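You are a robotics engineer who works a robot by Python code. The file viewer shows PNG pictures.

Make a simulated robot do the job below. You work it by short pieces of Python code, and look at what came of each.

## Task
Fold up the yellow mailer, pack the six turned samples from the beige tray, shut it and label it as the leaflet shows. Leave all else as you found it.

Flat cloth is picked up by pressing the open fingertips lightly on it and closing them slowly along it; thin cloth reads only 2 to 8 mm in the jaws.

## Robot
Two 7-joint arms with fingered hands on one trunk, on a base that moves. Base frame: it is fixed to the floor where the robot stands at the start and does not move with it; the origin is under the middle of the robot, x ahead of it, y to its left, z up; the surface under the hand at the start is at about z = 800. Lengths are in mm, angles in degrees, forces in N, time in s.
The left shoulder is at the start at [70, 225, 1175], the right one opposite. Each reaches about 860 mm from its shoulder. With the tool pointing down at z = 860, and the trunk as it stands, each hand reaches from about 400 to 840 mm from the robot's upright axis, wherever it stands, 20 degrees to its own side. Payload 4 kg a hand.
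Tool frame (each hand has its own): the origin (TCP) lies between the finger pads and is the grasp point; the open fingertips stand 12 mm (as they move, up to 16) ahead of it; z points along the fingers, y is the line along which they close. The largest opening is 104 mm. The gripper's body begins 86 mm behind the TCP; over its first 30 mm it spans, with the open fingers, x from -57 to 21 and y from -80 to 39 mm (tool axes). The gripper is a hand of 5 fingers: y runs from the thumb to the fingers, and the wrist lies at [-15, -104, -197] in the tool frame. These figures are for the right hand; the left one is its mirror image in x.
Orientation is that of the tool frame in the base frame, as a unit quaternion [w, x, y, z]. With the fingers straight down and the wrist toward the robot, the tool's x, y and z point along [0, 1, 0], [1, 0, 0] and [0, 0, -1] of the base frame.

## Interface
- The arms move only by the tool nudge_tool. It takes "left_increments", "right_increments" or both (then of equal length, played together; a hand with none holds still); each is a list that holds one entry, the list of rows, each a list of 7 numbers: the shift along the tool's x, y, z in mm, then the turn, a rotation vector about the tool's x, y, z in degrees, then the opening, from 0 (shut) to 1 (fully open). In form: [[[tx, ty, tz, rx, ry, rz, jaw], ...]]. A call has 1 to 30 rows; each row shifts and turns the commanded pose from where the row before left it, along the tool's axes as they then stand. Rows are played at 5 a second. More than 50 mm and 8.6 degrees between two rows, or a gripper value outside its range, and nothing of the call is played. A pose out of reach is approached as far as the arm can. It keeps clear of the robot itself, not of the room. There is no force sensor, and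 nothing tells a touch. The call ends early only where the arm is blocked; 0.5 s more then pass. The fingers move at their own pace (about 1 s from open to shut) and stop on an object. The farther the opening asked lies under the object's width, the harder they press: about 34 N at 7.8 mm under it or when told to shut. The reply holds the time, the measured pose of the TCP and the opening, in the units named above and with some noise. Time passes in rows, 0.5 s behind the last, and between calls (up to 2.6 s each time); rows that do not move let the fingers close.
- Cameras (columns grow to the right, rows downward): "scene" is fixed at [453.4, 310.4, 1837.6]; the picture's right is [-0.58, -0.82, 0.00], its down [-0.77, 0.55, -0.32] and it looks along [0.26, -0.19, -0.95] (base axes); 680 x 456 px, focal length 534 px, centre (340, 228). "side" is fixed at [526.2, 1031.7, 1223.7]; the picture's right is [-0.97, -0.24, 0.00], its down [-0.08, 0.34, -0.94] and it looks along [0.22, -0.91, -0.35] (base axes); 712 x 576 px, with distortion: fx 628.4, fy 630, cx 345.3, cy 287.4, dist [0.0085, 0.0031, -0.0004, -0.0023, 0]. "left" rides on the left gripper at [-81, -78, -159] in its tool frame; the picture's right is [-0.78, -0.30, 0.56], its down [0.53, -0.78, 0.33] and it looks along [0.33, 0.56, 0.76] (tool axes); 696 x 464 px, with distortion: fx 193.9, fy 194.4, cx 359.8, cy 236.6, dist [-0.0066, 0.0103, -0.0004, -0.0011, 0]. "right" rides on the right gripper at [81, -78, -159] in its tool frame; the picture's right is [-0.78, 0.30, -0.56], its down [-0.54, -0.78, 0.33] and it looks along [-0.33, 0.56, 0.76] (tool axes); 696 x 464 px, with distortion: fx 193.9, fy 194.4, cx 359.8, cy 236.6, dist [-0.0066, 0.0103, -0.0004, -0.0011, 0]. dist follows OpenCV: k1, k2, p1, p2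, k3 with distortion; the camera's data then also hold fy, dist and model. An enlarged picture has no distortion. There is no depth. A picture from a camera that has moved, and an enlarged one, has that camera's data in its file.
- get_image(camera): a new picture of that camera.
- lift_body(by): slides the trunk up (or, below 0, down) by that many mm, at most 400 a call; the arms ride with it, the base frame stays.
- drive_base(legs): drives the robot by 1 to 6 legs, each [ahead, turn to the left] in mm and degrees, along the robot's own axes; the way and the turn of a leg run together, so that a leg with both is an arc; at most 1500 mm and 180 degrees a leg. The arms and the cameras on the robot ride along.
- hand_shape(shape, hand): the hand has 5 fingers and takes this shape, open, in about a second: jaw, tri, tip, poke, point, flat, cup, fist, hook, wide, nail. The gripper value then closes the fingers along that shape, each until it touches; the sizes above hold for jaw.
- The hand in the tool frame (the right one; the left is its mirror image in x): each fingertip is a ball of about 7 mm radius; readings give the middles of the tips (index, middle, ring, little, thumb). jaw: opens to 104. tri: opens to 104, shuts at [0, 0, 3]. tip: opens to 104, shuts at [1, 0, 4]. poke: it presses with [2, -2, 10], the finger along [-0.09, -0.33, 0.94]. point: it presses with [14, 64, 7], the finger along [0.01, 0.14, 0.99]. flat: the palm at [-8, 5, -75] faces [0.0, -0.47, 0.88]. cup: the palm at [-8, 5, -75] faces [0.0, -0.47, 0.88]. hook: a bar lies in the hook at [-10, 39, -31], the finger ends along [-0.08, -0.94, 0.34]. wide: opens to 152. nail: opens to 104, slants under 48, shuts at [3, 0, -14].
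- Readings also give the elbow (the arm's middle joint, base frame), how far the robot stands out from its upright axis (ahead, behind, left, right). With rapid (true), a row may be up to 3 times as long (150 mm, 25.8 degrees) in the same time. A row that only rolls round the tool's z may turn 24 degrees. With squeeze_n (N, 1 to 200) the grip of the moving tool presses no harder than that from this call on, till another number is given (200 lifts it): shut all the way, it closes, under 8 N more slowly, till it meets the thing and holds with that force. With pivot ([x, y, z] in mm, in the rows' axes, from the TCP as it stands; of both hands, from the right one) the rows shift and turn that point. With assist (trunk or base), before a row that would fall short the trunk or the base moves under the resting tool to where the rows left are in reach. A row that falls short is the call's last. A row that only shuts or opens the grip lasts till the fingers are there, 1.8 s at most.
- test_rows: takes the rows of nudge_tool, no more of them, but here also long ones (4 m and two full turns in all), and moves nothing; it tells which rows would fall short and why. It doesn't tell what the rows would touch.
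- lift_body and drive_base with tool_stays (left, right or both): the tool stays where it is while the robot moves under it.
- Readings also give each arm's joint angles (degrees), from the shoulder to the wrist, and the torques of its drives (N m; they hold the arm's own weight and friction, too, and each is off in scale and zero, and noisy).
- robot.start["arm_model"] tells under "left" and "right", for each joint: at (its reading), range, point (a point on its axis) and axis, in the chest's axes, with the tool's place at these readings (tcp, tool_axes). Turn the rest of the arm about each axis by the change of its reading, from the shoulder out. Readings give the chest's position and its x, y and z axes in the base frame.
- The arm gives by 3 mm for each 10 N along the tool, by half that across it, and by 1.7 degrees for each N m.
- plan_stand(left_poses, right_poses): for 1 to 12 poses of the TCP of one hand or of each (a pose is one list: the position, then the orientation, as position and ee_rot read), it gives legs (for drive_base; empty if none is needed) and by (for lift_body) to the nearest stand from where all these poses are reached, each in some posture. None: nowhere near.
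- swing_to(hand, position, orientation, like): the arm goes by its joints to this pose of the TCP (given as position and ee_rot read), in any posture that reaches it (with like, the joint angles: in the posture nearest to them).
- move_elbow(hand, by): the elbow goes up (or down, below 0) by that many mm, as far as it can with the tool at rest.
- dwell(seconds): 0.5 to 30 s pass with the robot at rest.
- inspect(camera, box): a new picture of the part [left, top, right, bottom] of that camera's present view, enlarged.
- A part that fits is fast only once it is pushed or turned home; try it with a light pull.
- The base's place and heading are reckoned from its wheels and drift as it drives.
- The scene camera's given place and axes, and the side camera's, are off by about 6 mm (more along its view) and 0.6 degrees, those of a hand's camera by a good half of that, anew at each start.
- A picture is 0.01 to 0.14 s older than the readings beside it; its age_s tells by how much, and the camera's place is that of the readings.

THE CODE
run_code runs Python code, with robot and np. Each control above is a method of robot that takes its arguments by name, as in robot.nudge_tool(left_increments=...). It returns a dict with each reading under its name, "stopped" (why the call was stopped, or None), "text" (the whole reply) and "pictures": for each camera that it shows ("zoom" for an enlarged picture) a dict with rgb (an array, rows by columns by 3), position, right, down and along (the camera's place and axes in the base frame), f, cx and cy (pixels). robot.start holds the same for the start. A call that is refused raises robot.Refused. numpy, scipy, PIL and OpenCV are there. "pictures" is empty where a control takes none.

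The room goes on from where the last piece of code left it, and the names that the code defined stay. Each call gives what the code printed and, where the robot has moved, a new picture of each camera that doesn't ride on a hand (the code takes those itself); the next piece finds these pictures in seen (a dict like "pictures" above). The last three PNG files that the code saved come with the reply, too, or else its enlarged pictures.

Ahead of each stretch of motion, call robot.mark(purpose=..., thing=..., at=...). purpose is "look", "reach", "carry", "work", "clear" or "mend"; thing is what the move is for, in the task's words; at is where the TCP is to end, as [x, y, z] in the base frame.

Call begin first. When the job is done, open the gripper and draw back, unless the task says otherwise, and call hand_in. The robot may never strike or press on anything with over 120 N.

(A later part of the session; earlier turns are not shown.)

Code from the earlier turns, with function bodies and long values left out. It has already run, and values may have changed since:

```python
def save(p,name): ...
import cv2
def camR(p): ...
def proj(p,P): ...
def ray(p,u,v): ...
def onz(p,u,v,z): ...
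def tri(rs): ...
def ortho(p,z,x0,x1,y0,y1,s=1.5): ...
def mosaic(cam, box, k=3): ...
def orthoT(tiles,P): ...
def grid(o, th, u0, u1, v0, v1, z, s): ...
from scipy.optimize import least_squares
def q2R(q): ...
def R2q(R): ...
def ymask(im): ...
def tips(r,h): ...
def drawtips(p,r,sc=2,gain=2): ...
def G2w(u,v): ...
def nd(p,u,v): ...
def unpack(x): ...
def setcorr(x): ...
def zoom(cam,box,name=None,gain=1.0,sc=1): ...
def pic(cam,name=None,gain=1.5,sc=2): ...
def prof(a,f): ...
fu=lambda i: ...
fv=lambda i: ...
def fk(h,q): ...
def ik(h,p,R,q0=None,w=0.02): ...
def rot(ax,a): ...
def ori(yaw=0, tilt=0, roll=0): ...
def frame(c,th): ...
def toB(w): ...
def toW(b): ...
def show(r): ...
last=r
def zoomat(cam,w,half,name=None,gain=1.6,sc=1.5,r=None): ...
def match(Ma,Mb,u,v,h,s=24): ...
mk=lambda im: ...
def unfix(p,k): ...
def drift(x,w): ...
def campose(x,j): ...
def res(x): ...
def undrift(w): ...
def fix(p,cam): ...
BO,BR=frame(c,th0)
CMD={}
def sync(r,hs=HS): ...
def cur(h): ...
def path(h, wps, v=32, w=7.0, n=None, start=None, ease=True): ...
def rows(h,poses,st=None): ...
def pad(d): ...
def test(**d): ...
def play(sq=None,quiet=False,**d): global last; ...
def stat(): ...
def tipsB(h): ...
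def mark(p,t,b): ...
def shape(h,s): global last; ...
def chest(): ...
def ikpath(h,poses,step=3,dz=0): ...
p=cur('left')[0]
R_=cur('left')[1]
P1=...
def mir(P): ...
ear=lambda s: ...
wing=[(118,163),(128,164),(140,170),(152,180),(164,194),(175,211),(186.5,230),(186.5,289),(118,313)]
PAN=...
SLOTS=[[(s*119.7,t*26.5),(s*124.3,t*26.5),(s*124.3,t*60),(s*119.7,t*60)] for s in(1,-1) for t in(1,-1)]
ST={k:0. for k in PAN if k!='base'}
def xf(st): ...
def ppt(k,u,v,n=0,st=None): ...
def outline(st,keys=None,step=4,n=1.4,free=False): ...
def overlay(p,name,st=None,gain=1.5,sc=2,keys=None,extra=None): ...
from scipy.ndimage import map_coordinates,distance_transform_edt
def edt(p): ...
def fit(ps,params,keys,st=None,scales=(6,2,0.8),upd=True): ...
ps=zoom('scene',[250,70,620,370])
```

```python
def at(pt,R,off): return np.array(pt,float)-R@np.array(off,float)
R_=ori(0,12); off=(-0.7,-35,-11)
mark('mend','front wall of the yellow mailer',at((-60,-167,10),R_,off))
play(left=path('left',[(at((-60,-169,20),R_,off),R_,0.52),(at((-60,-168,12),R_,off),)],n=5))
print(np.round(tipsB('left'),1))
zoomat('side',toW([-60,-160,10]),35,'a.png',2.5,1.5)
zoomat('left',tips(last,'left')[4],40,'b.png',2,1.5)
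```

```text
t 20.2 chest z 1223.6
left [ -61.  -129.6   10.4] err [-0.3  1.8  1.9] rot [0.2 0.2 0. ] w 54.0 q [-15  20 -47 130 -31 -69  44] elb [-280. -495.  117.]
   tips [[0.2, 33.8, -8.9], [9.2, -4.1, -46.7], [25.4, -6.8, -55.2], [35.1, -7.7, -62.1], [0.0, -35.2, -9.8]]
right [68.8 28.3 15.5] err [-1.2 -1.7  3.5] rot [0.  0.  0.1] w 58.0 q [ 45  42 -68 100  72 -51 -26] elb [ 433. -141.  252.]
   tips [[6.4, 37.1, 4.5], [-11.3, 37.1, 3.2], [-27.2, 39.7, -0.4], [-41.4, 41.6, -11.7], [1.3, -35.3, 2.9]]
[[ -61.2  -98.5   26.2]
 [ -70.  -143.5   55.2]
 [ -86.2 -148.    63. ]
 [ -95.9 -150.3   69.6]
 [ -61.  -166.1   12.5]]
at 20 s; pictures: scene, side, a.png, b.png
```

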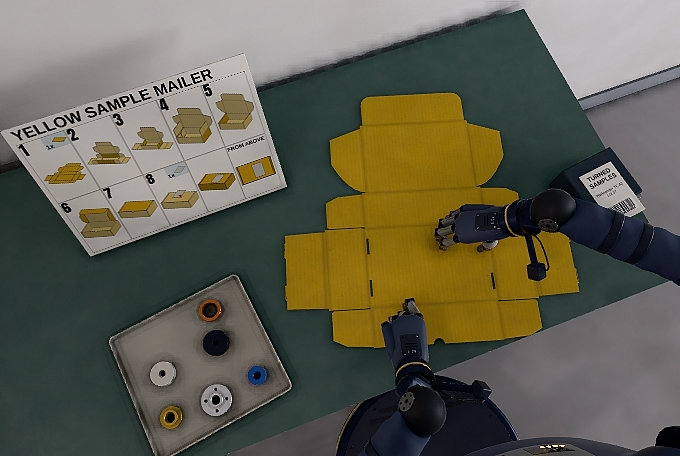

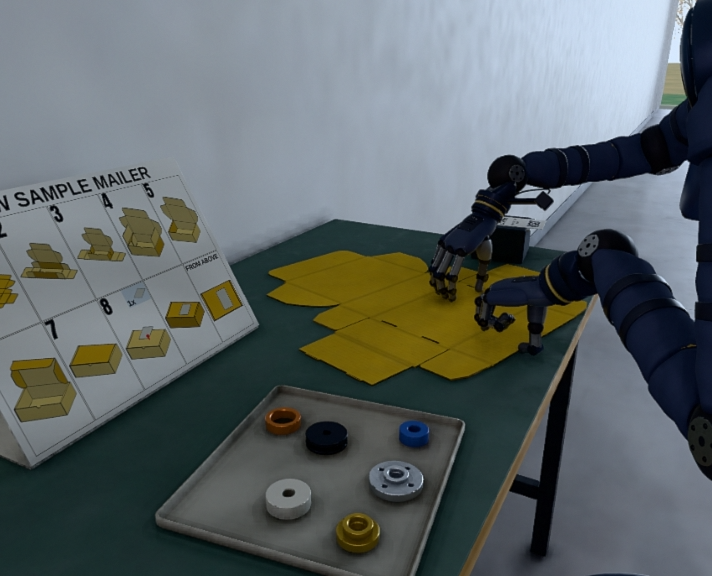

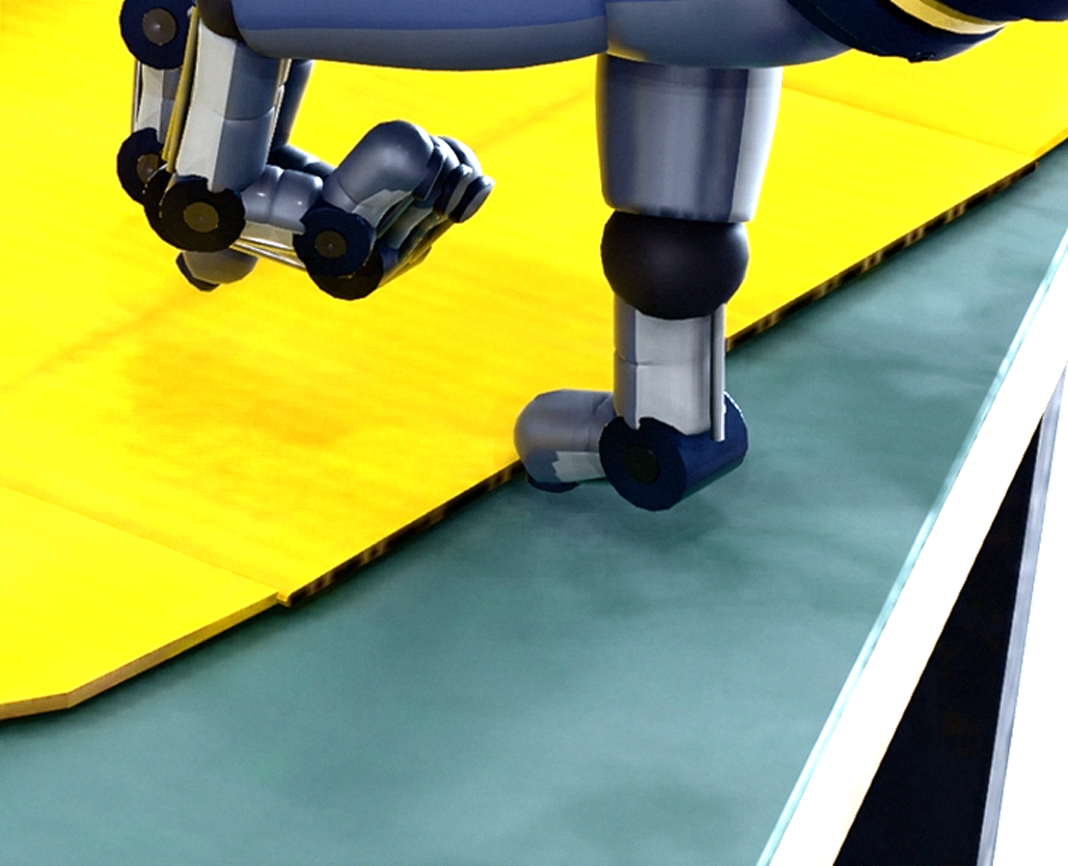

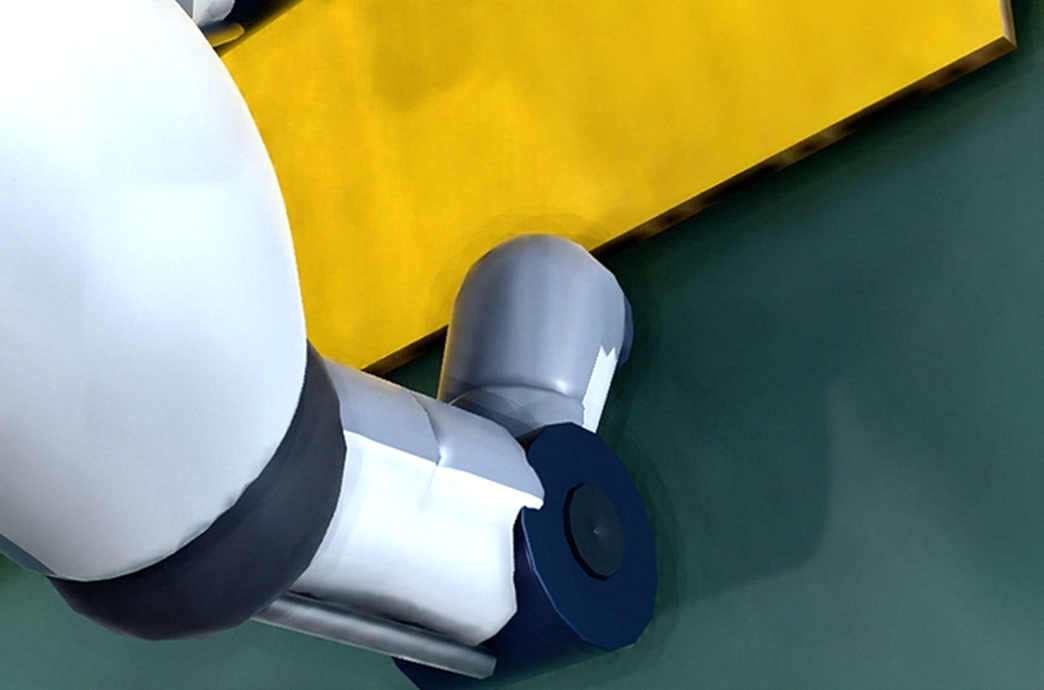

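```python
p,R_,j=cur('left')
mark('work','front wall of the yellow mailer',p+[0,8,-4])
play(left=[(p+[0,0,-3],R_,j),(p+[0,1,-4.3],R_,j),(p+[0,3,-4.3],R_,j),(p+[0,5,-4.3],R_,j),(p+[0,7,-4.3],R_,j),(p+[0,8.5,-4.3],R_,j)])
print(np.round(tipsB('left'),1))
zoomat('side',toW([-60,-160,10]),35,'a.png',2.2,1.5)
zoomat('left',tips(last,'left')[4],40,'b.png',2,1.5)
ps=zoom('scene',[250,70,620,370]); fit([ps],['du','dv','yaw'],None);
```

```text
t 21.8 chest z 1223.7
left [ -61.3 -121.8    7.3] err [-0.6  1.2  3.1] rot [-0.   0.1  0. ] w 53.9 q [-14  19 -46 128 -30 -68  44] elb [-276. -490.  116.]
   tips [[0.2, 33.8, -8.9], [9.2, -4.1, -46.7], [25.4, -6.8, -55.2], [35.1, -7.7, -62.1], [0.8, -35.2, -10.9]]
right [69.6 28.3 15.8] err [-0.4 -1.7  3.8] rot [0.1 0.  0.1] w 59.0 q [ 45  43 -68 100  72 -51 -26] elb [ 432. -144.  250.]
   tips [[5.5, 38.1, 4.0], [-10.8, 37.0, 2.9], [-27.2, 39.7, -0.4], [-41.4, 41.6, -11.7], [-0.6, -37.4, 3.4]]
[[ -61.5  -90.6   23. ]
 [ -70.5 -135.5   52.1]
 [ -86.6 -139.9   59.9]
 [ -96.3 -142.2   66.5]
 [ -62.1 -158.5   10.7]]
fit {'du': 0.6, 'dv': 5.9, 'yaw': -1.3} inliers 0.72
at 22 s; pictures: scene, side, a.png, b.png
```

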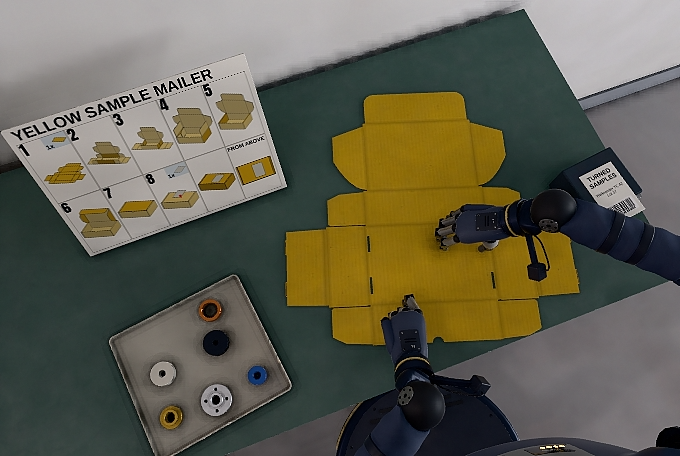

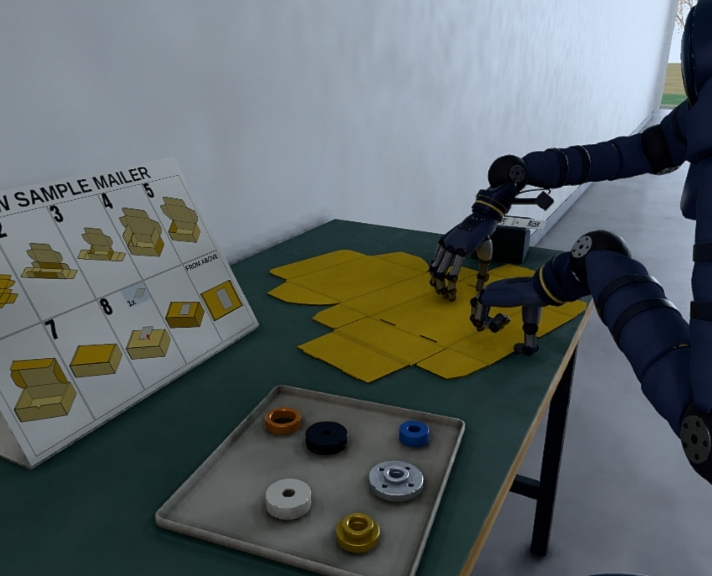

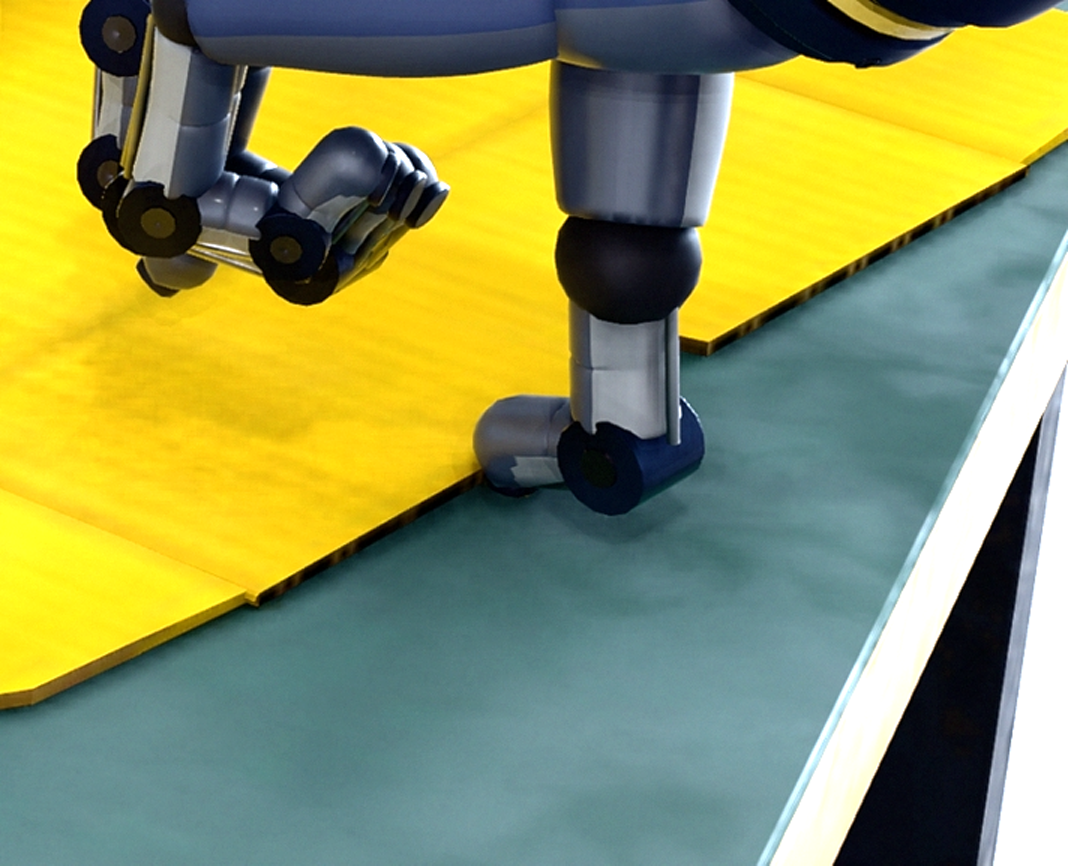

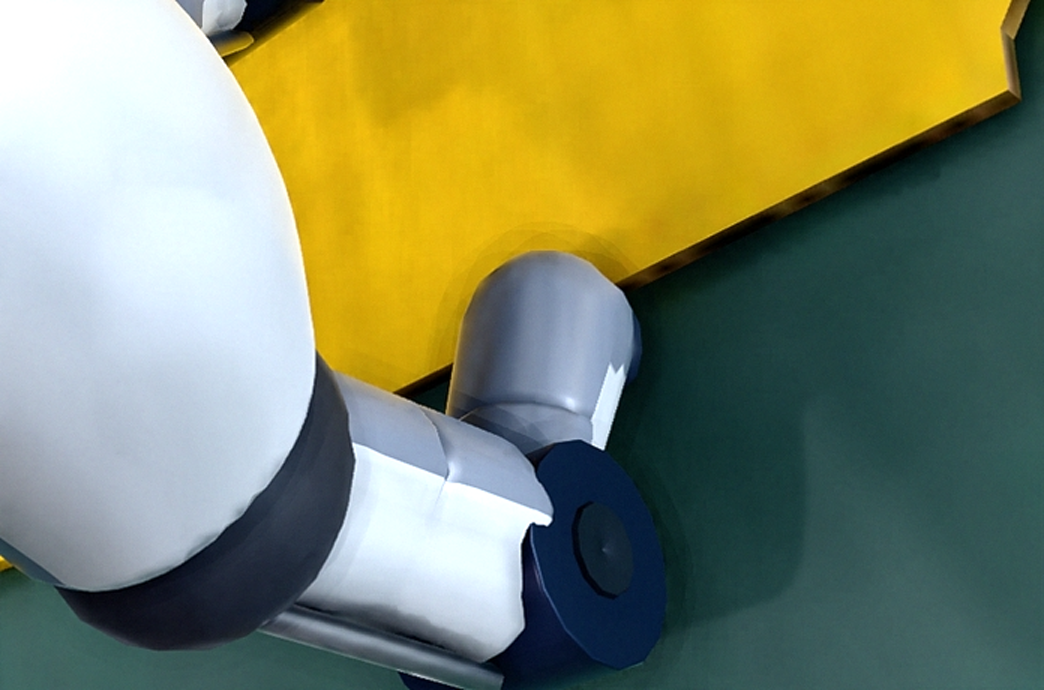

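```python
p,R_,j=cur('left')
play(left=[(p+[0,0,2],R_,j),(p+[0,0.3,4],R_,j),(p+[0,0.6,6.5],R_,j),(p+[0,1,9],R_,j)])
print(np.round(tipsB('left'),1))
zoomat('side',toW([-60,-160,10]),35,'a.png',2.2,1.5)
zoomat('left',tips(last,'left')[4],40,'b.png',2,1.5)
ps=zoom('scene',[250,70,620,370]); fit([ps],['du','dv','yaw'],None);
```

```text
t 22.8 chest z 1223.7
left [ -60.9 -119.5   13.8] err [-0.2  2.5  0.6] rot [0.2 0.2 0. ] w 54.6 q [-14  19 -46 130 -30 -70  43] elb [-278. -493.  113.]
   tips [[0.2, 33.8, -8.9], [9.2, -4.1, -46.7], [25.4, -6.8, -55.2], [35.1, -7.7, -62.1], [0.2, -34.7, -10.8]]
right [69.5 28.5 15.8] err [-0.5 -1.5  3.8] rot [-0.   0.1  0.1] w 59.4 q [ 45  43 -68 100  72 -51 -26] elb [ 432. -144.  250.]
   tips [[5.5, 38.1, 4.0], [-10.8, 37.0, 2.9], [-27.2, 39.7, -0.4], [-41.4, 41.6, -11.7], [-0.6, -37.4, 3.4]]
[[ -61.   -88.4   29.6]
 [ -69.9 -133.4   58.6]
 [ -86.1 -137.8   66.4]
 [ -95.7 -140.2   73. ]
 [ -61.  -155.7   17. ]]
fit {'du': 0.7, 'dv': 6.2, 'yaw': -1.4} inliers 0.72
at 23 s; pictures: scene, side, a.png, b.png
```

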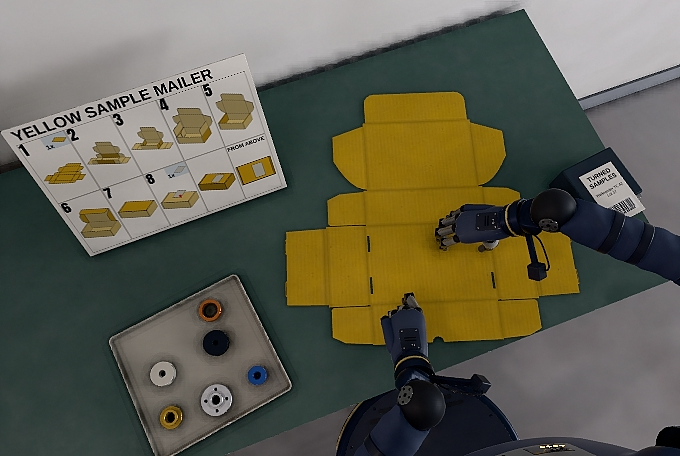

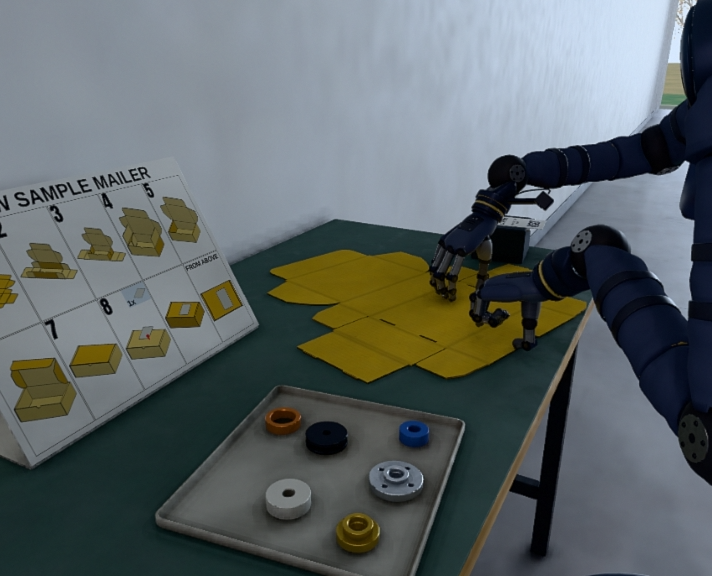

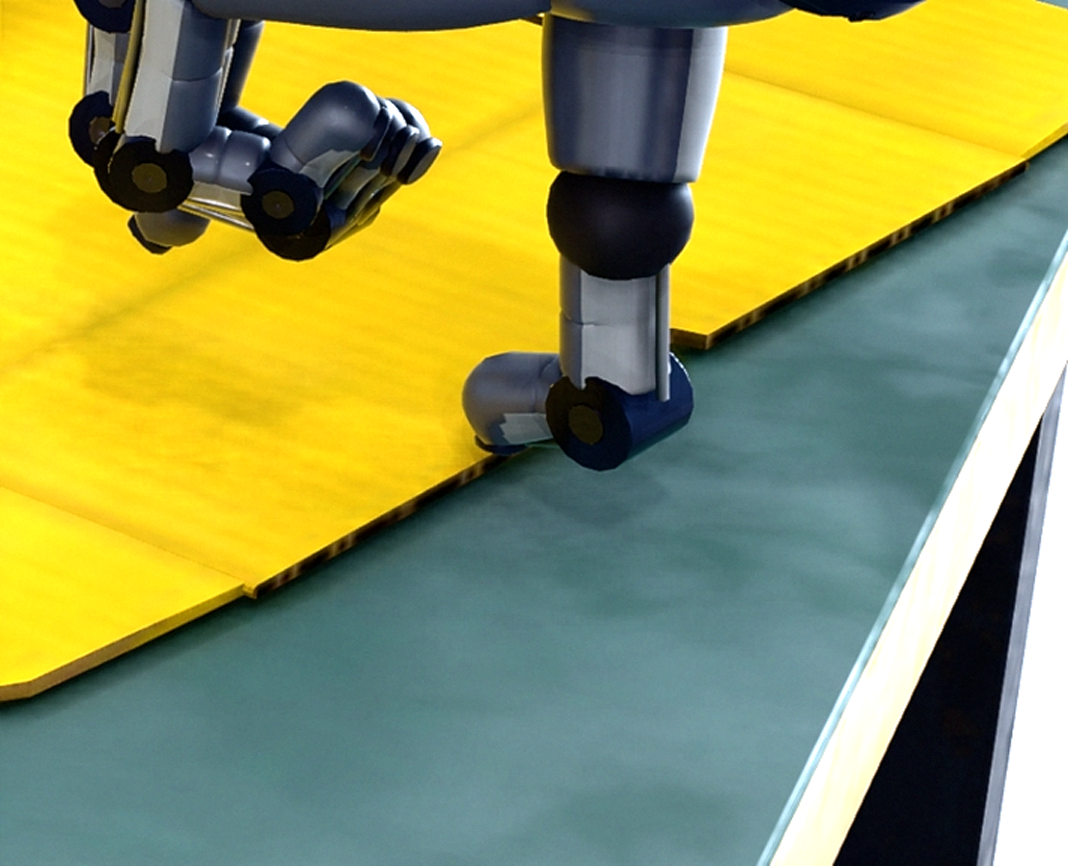

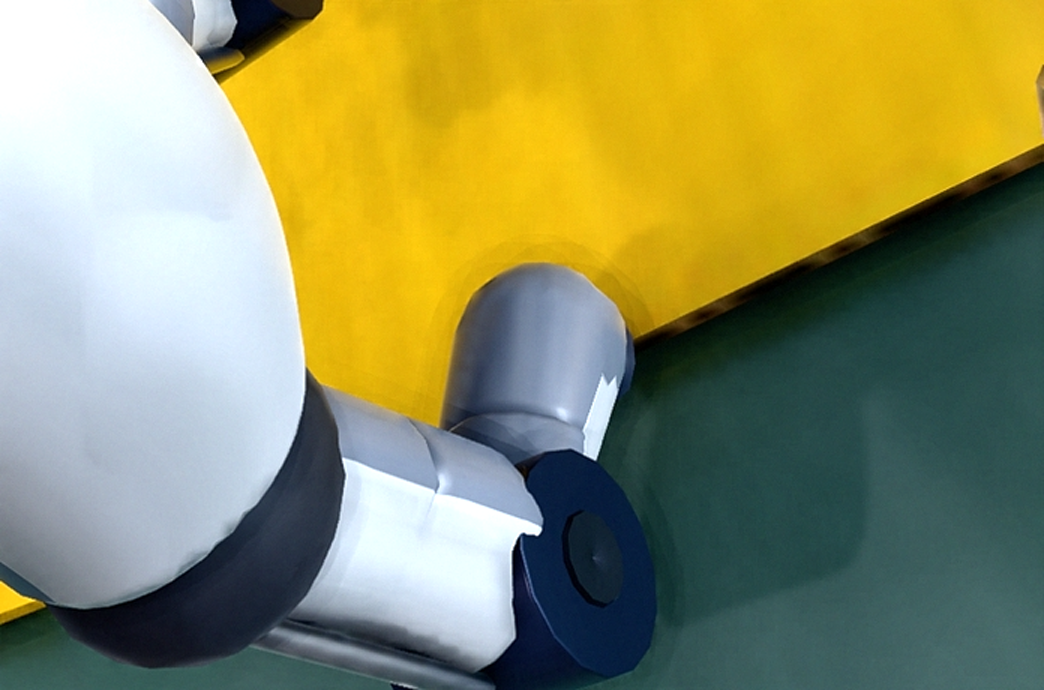

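```python
p,R_,j=cur('left'); print(p)
u=p[0]
play(left=[(np.array(x,float),R_,j) for x in [(u,-128,13),(u,-130,8),(u,-129,4.8),(u,-126,4.6),(u,-123.5,4.6),(u,-121.5,4.6)]])
print(np.round(tipsB('left'),1))
zoomat('side',toW([-60,-160,10]),35,'a.png',2.2,1.5)
zoomat('left',tips(last,'left')[4],40,'b.png',2,1.5)
ps=zoom('scene',[250,70,620,370]); fit([ps],['du','dv','yaw'],None);
```

```text
[ -60.7        -121.97780538   13.21728557]
t 24.4 chest z 1223.7
left [ -61.3 -119.7    7.8] err [-0.6  1.8  3.2] rot [-0.2  0.3  0. ] w 54.4 q [-14  19 -46 128 -30 -68  43] elb [-278. -489.  114.]
   tips [[0.2, 33.8, -8.9], [9.2, -4.1, -46.7], [25.4, -6.8, -55.2], [35.1, -7.7, -62.1], [0.2, -34.7, -10.8]]
right [69.6 28.3 15.8] err [-0.4 -1.7  3.8] rot [0.1 0.1 0.1] w 59.2 q [ 45  43 -68 100  72 -51 -26] elb [ 432. -144.  250.]
   tips [[5.5, 38.1, 4.0], [-10.8, 37.0, 2.9], [-27.2, 39.7, -0.4], [-41.4, 41.6, -11.7], [-0.6, -37.4, 3.4]]
[[ -61.5  -88.4   23.4]
 [ -70.3 -133.3   52.7]
 [ -86.5 -137.7   60.6]
 [ -96.1 -140.    67.2]
 [ -61.5 -155.9   11.3]]
fit {'du': 0.9, 'dv': 7.0, 'yaw': -1.7} inliers 0.71
at 24 s; pictures: scene, side, a.png, b.png
```

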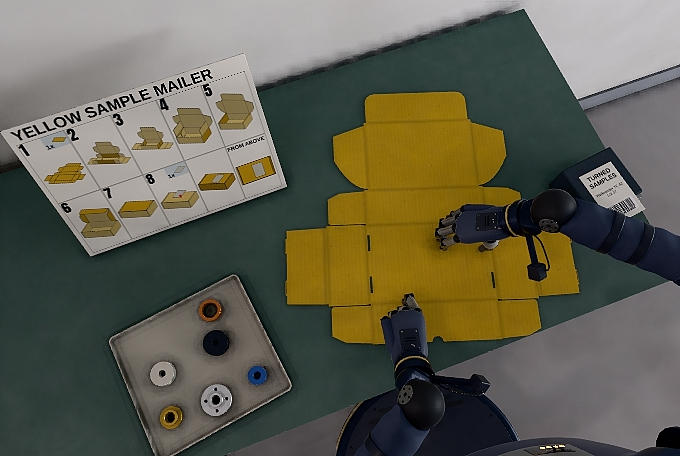

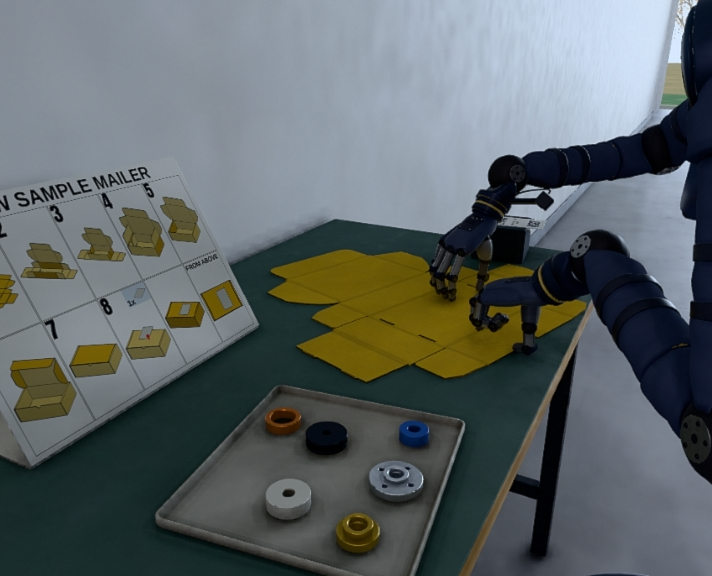

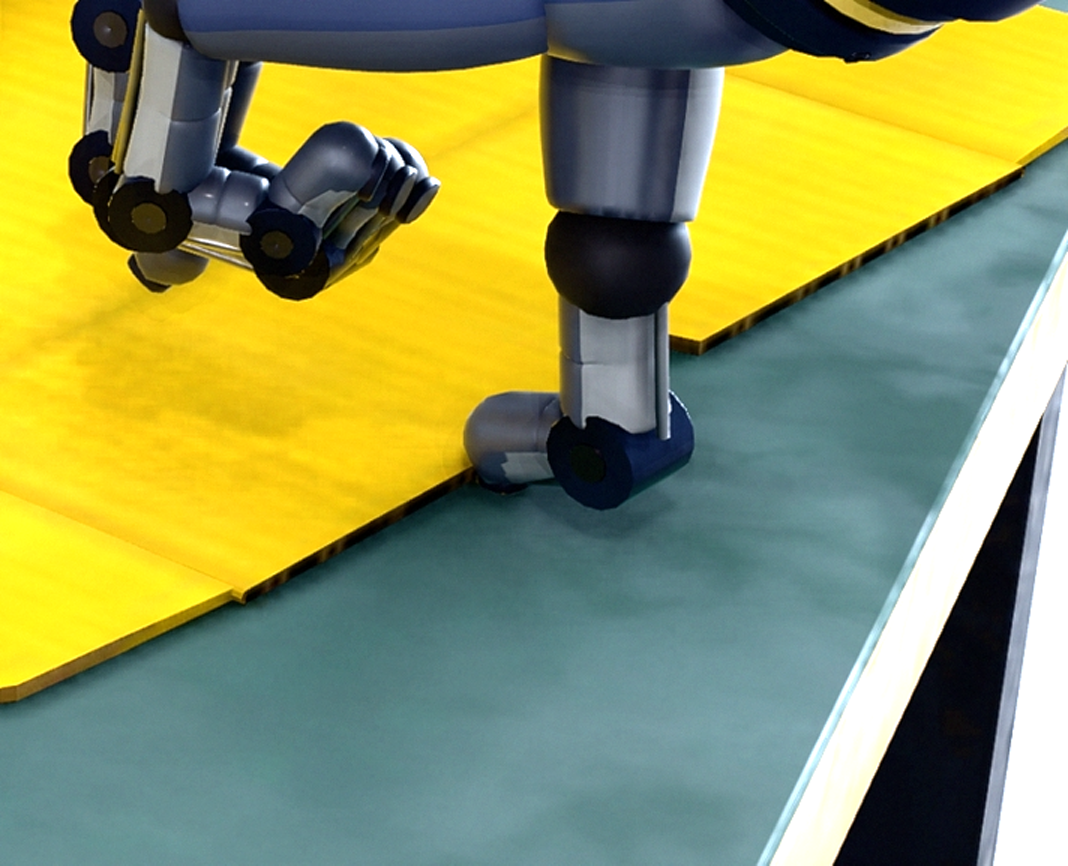

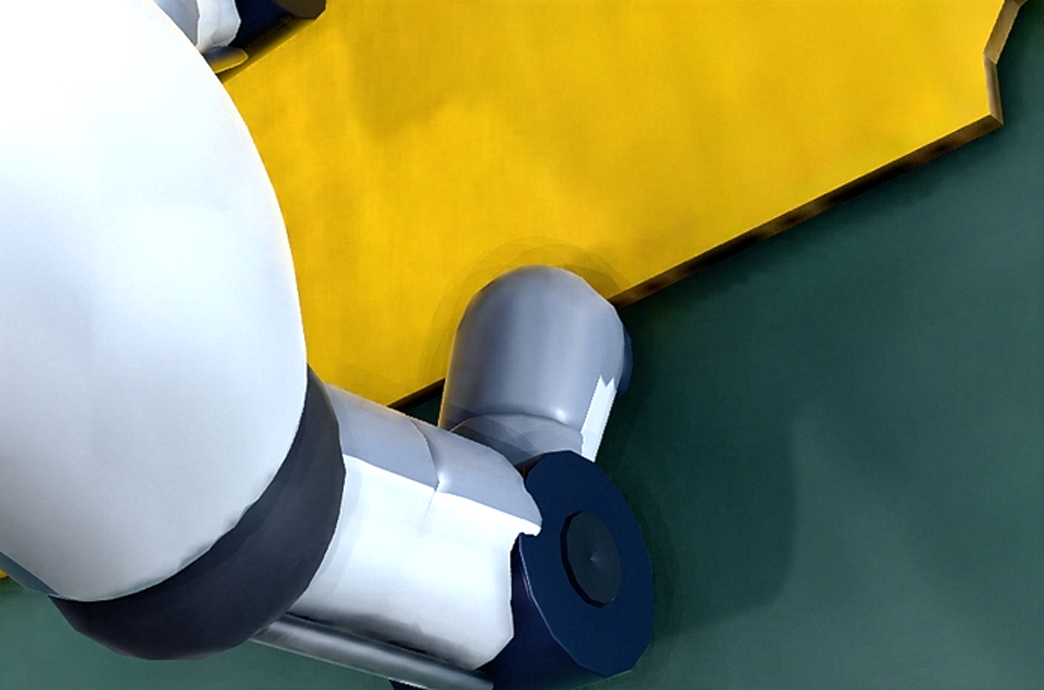

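```python
sc=pic('scene'); 
pe=zoom('scene',[330,270,660,420]); g=pe['rgb'].astype(float)
E=[]
for u in list(range(230,420,20))+list(range(-250,-130,20)):
    vs=np.arange(-330,-40,0.25); uv=proj(sc,toW(np.c_[np.full(len(vs),u),vs,np.zeros(len(vs))])); s_=sc['rgb'].astype(float)
    val=map_coordinates(s_[...,1]-s_[...,0],[uv[:,1]-.5,uv[:,0]-.5],order=1); k=np.where(val>9)[0]
    if len(k): E.append((u,vs[k[0]]))
print(E)
mark('reach','base of the yellow mailer',[-40,20,14])
p,R_,j=cur('left')
PL=path('left',[(p+[0,-5,15],),((-70,-60,75),ori(-35,5),None)],n=8)
PR=path('right',[((72,28,35),),((135,-90,75),ori(45,15),None)],n=8)
test(left=PL,right=PR)
play(left=PL,right=PR); shape('left','jaw'); shape('right','nail'); stat()
```

```text
[(230, np.float64(-136.25)), (250, np.float64(-130.5)), (270, np.float64(-125.25)), (290, np.float64(-119.0)), (310, np.float64(-112.75)), (330, np.float64(-107.25)), (350, np.float64(-101.25)), (370, np.float64(-95.5)), (390, np.float64(-89.25)), (410, np.float64(-83.5)), (-250, np.float64(-277.25)), (-230, np.float64(-271.75)), (-210, np.float64(-266.0)), (-190, np.float64(-259.75)), (-170, np.float64(-253.5)), (-150, np.float64(-249.25))]
test 8 every row is in reach
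left fingertips at the last pose, as now bent (base frame): [[571.0, 63.0, 887.0], [563.0, 104.0, 921.0], [576.0, 114.0, 929.0], [586.0, 120.0, 936.0], [544.0, 126.0, 882.0]]
right fingertips at the last pose, as now bent (base frame): [[456.0, -49.0, 880.0], [459.0, -66.0, 881.0], [464.0, -81.0, 885.0], [466.0, -96.0, 897.0], [387.0, -71.0, 862.0]]
t 26.4 chest z 1224.6
left [-73.3 -56.5  76.6] err [-3.3  3.5  1.6] rot [-0.1  0.2  0.1] w 54.4 q [ 15  30 -40 128  27 -74  12] elb [-358. -353.  148.]
   tips [[0.2, 33.8, -8.9], [9.2, -4.1, -46.7], [25.4, -6.8, -55.2], [35.1, -7.7, -62.1], [0.2, -34.7, -10.8]]
right [134.2 -90.6  76.4] err [-0.8 -0.6  1.4] rot [ 0.2 -0.2  0.1] w 60.7 q [  4  66 -48 141   7 -42  45] elb [ 543. -293.  281.]
   tips [[5.5, 38.1, 4.0], [-11.2, 37.4, 3.3], [-27.2, 39.7, -0.4], [-41.4, 41.6, -11.7], [0.0, -39.0, 2.1]]
t 28.3 chest z 1224.6
left [-73.1 -56.4  76.5] err [-3.1  3.6  1.5] rot [0.  0.2 0.2] w 95.3 q [ 15  30 -40 128  27 -74  12] elb [-358. -353.  148.]
   tips [[-6.1, 57.9, 3.2], [11.3, 59.0, 4.6], [26.7, 58.7, 0.6], [43.8, 54.3, -16.9], [0.1, -59.6, 1.0]]
right [133.7 -90.7  76.1] err [-1.3 -0.7  1.1] rot [0.1 0.1 0.2] w 98.4 q [  4  66 -49 141   8 -41  44] elb [ 543. -293.  281.]
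   tips [[0.9, 58.4, 2.9], [-10.1, -4.2, -42.2], [-24.8, -6.7, -52.8], [-36.8, -8.8, -57.1], [-0.6, -58.9, 1.6]]
at 28 s; pictures: scene, side, 140_zoom.png
```

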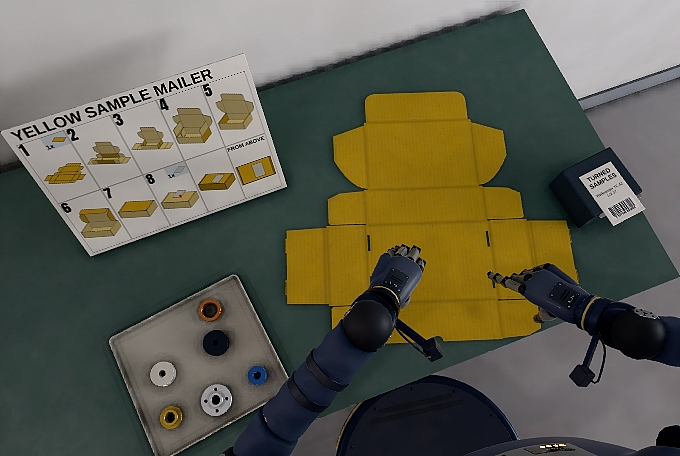

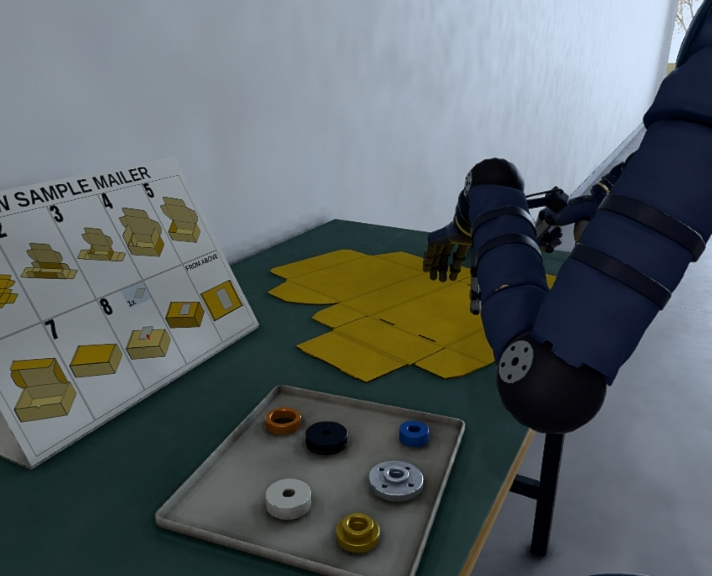

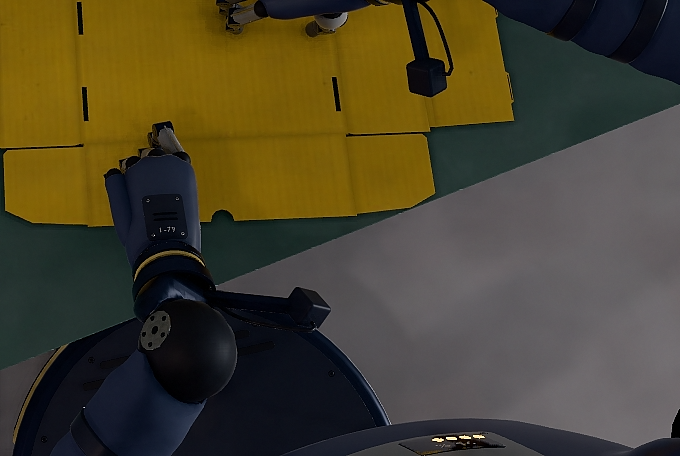

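```python
CMD['left'][0]=CMD['left'][0]+BR@np.array([0,2.5,0.5])
RH=ori(-75,1.5,6)
PL=path('left',[((-42,15,40),RH,1.0),((-40,22,20),RH),((-40,22,11),RH)],n=10)
RF=ori(32,28); offR=(0.8,-37.5,-5.7)
PR=path('right',[(at((112,-228,25),RF,offR),RF,0.58)],n=10)
test(left=PL,right=PR); ikpath('right',PR)
play(left=PL,right=PR); print(np.round(tipsB('left'),1),np.round(tipsB('right'),1))
pic('right','a.png'); pic('left','b.png')
```

```text
test 10 every row is in reach
left fingertips at the last pose, as now bent (base frame): [[587.0, -28.0, 808.0], [603.0, -34.0, 809.0], [618.0, -38.0, 815.0], [633.0, -37.0, 834.0], [627.0, 82.0, 808.0]]
right fingertips at the last pose, as now bent (base frame): [[405.0, 29.0, 863.0], [326.0, 19.0, 877.0], [320.0, 3.0, 883.0], [315.0, -8.0, 888.0], [300.0, 28.0, 808.0]]
0 [  3  66 -49 142   3 -42  47] 0.0 elb [ 542. -294.  279.]
3 [ -6  62 -55 143 -22 -45  61] 1.3 elb [ 535. -321.  257.]
6 [-14  57 -60 142 -45 -49  70] 0.0 elb [ 522. -355.  234.]
9 [-20  52 -65 138 -63 -52  78] 0.0 elb [ 507. -386.  218.]
t 33.3 chest z 1225.3
left [-40.   22.1  11.7] err [-0.   0.1  0.7] rot [0.2 0.1 0.2] w 95.3 q [ 34  24 -51  95  59 -64 -39] elb [-339. -255.  178.]
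   tips [[-6.1, 57.9, 3.2], [11.3, 59.0, 4.6], [26.7, 58.7, 0.6], [42.7, 57.9, -18.7], [1.0, -59.4, 0.8]]
right [  93.6 -197.6   36.1] err [-0.1 -0.4 -1.5] rot [-0.3 -0.1 -0. ] w 24.5 q [-36  45 -47 138 -60 -40  69] elb [ 491. -458.  220.]
   tips [[1.9, 19.9, -3.1], [-8.8, -2.7, -49.3], [-24.5, -7.0, -57.7], [-36.5, -7.7, -63.2], [1.5, -22.1, -4.7]]
[[ 17.5  31.6   9.4]
 [ 14.   48.8   9.9]
 [  9.7  63.   15.5]
 [  4.8  76.   36.4]
 [-97.6   7.8   9.5]] [[  83.4 -184.9   48.1]
 [ 114.5 -214.4   78.5]
 [ 131.9 -212.6   83.9]
 [ 143.8 -209.    88.4]
 [ 103.8 -216.8   30. ]]
at 35 s; pictures: scene, side, a.png, b.png
```

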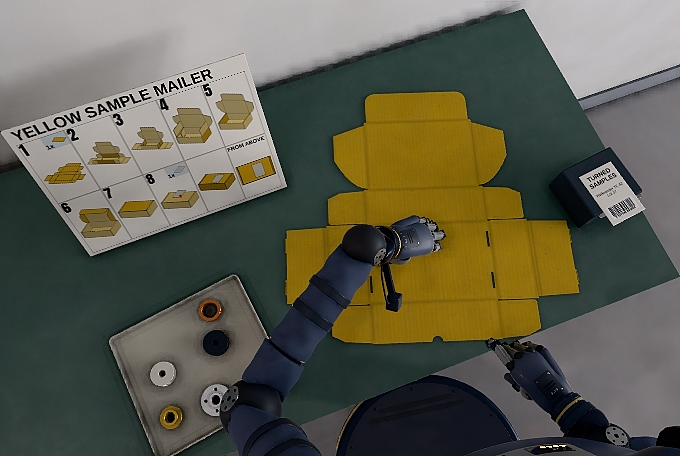

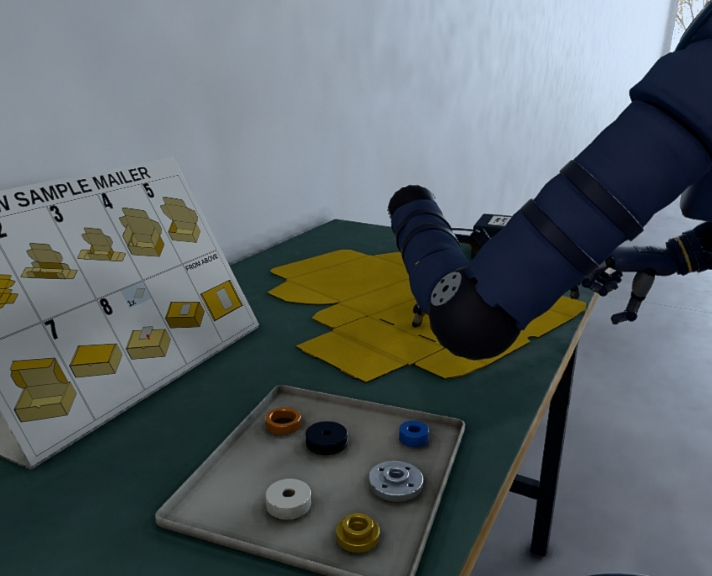

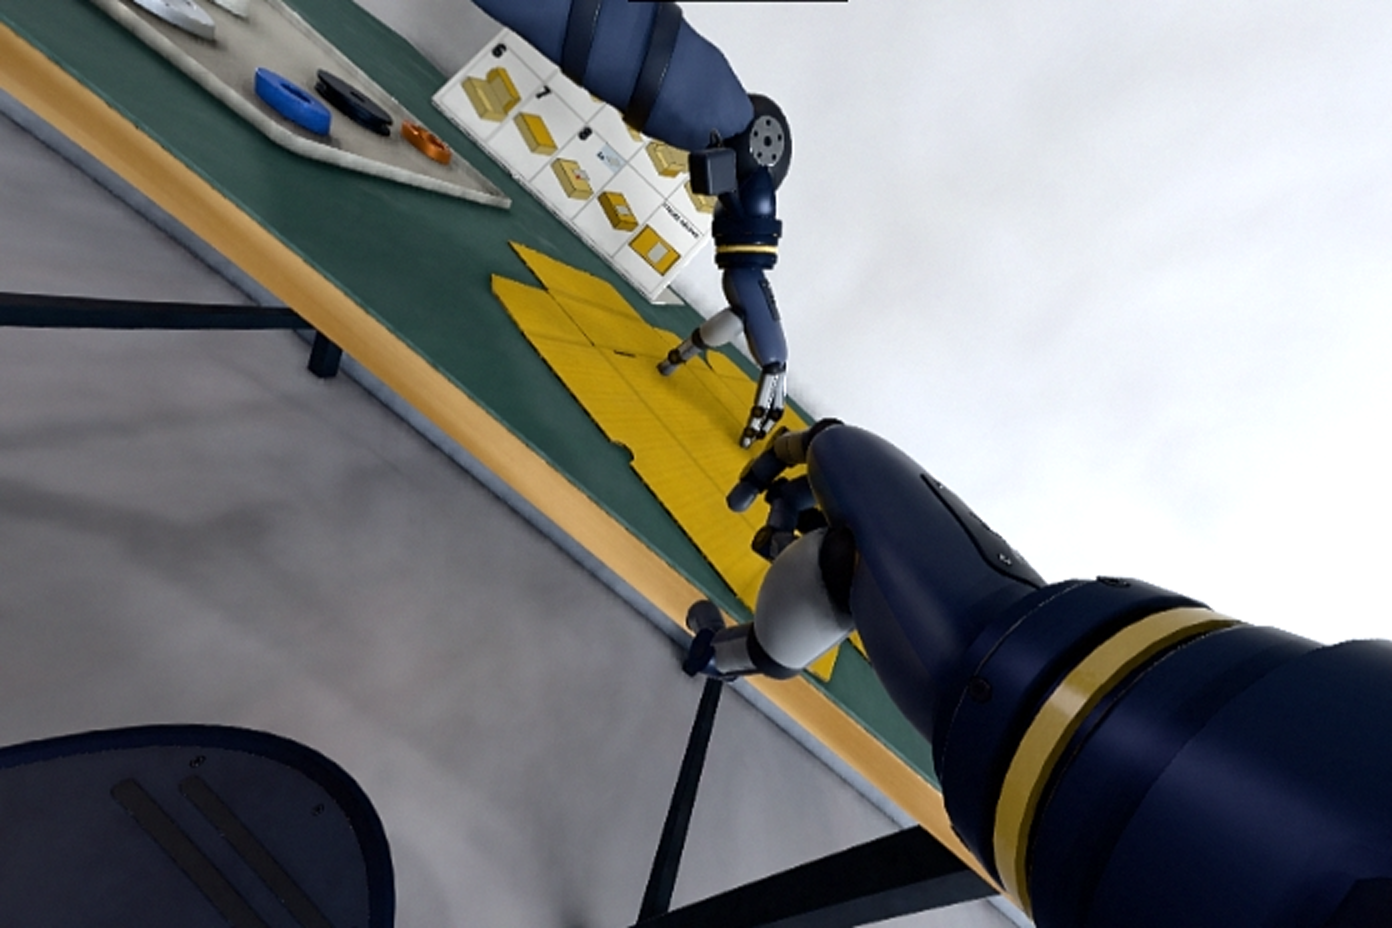

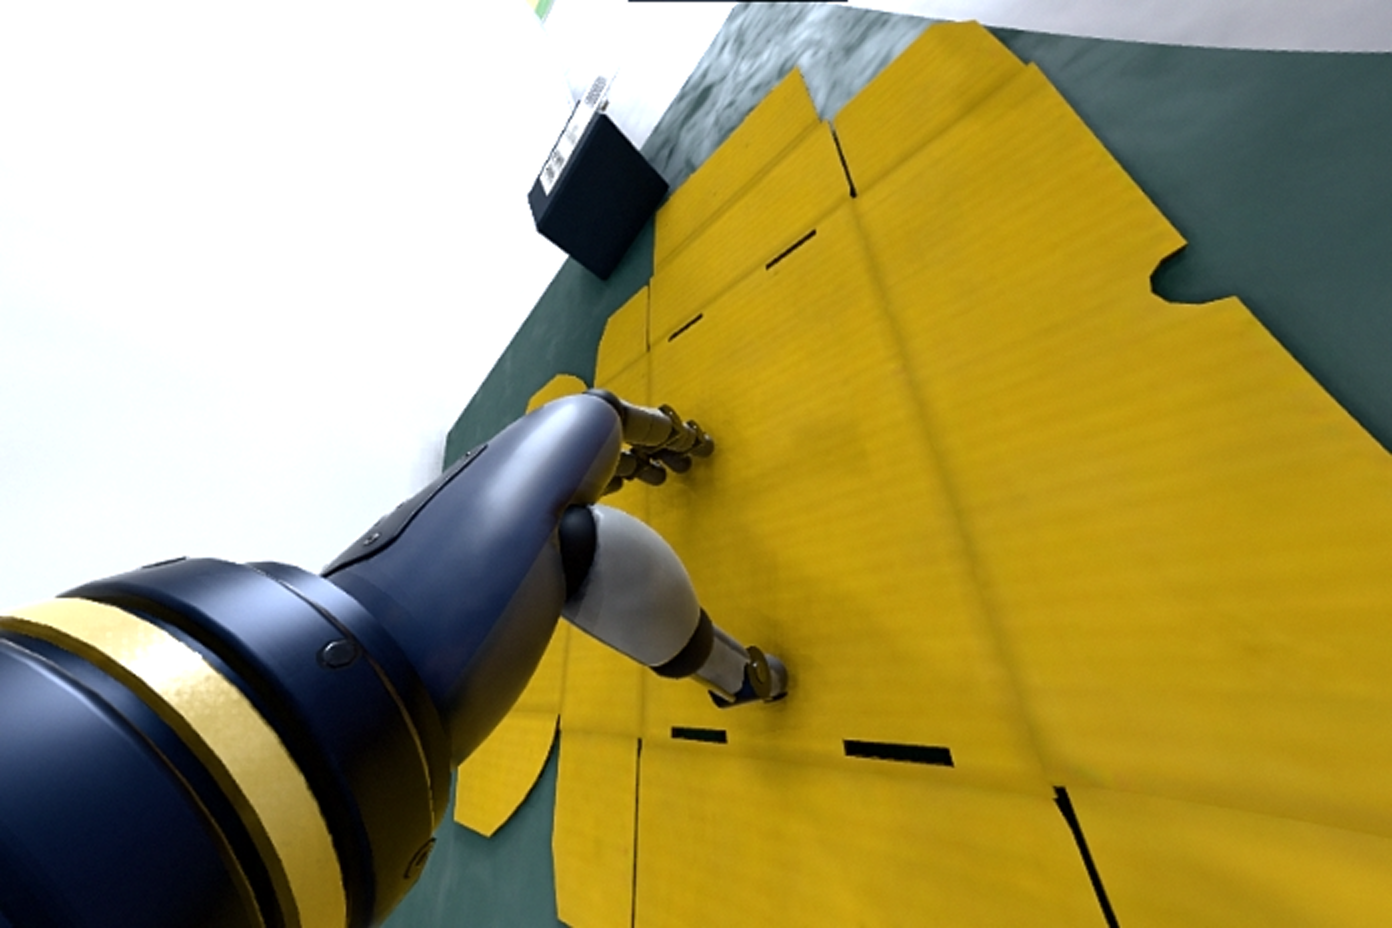

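```python
mark('work','yellow mailer, drawn over the table edge',[-40,-36,9])
RH2=rot([0,0,1],3)@RH
PL=path('left',[((-40,22,8.7),)],n=1)+path('left',[((-40,-36,8.7),RH2)],n=7,start=(np.array([-40,22,8.7]),RH,1.0))
play(left=PL); print(np.round(tipsB('left'),1),np.round(tipsB('right'),1))
ps=zoom('scene',[250,80,640,400]); ST.update(dv=-49,du=0,yaw=1.3); fit([ps],['du','dv','yaw'],None,scales=(20,6,2,.8)); overlay(ps,'a.png')
zoomat('side',tips(last,'right')[4],70,'b.png',2.5,1.5,last)
```

```text
t 36.9 chest z 1225.3
left [-40.1 -33.6  13.7] err [-0.1  2.4  5. ] rot [ 0.4  0.7 -0.1] w 91.7 q [ 27  28 -52 108  51 -64 -29] elb [-357. -291.  166.]
   tips [[-6.1, 57.9, 3.2], [11.3, 59.0, 4.6], [26.7, 58.7, 0.6], [42.7, 57.9, -18.7], [-2.0, -58.8, 1.3]]
right [  94.  -197.9   36.2] err [ 0.3 -0.7 -1.4] rot [-0.3 -0.2 -0. ] w 60.8 q [-36  45 -47 138 -60 -40  69] elb [ 491. -458.  220.]
   tips [[-0.9, 36.5, -5.0], [-8.5, -2.3, -46.8], [-25.2, -7.0, -55.6], [-35.8, -8.5, -61.8], [-0.4, -37.8, -4.6]]
[[ 16.9 -21.4  10.7]
 [ 12.6  -4.4  11.4]
 [  7.7   9.6  17.1]
 [  2.5  22.3  38.1]
 [-95.5 -53.2  11.2]] [[  78.9 -172.    57.6]
 [ 113.8 -213.6   76.6]
 [ 132.4 -211.7   82.2]
 [ 143.6 -209.7   87. ]
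 [ 113.2 -227.9   22.7]]
fit {'du': 0.8, 'dv': 7.0, 'yaw': -1.7} inliers 0.74
at 39 s; pictures: scene, side, a.png, b.png
```

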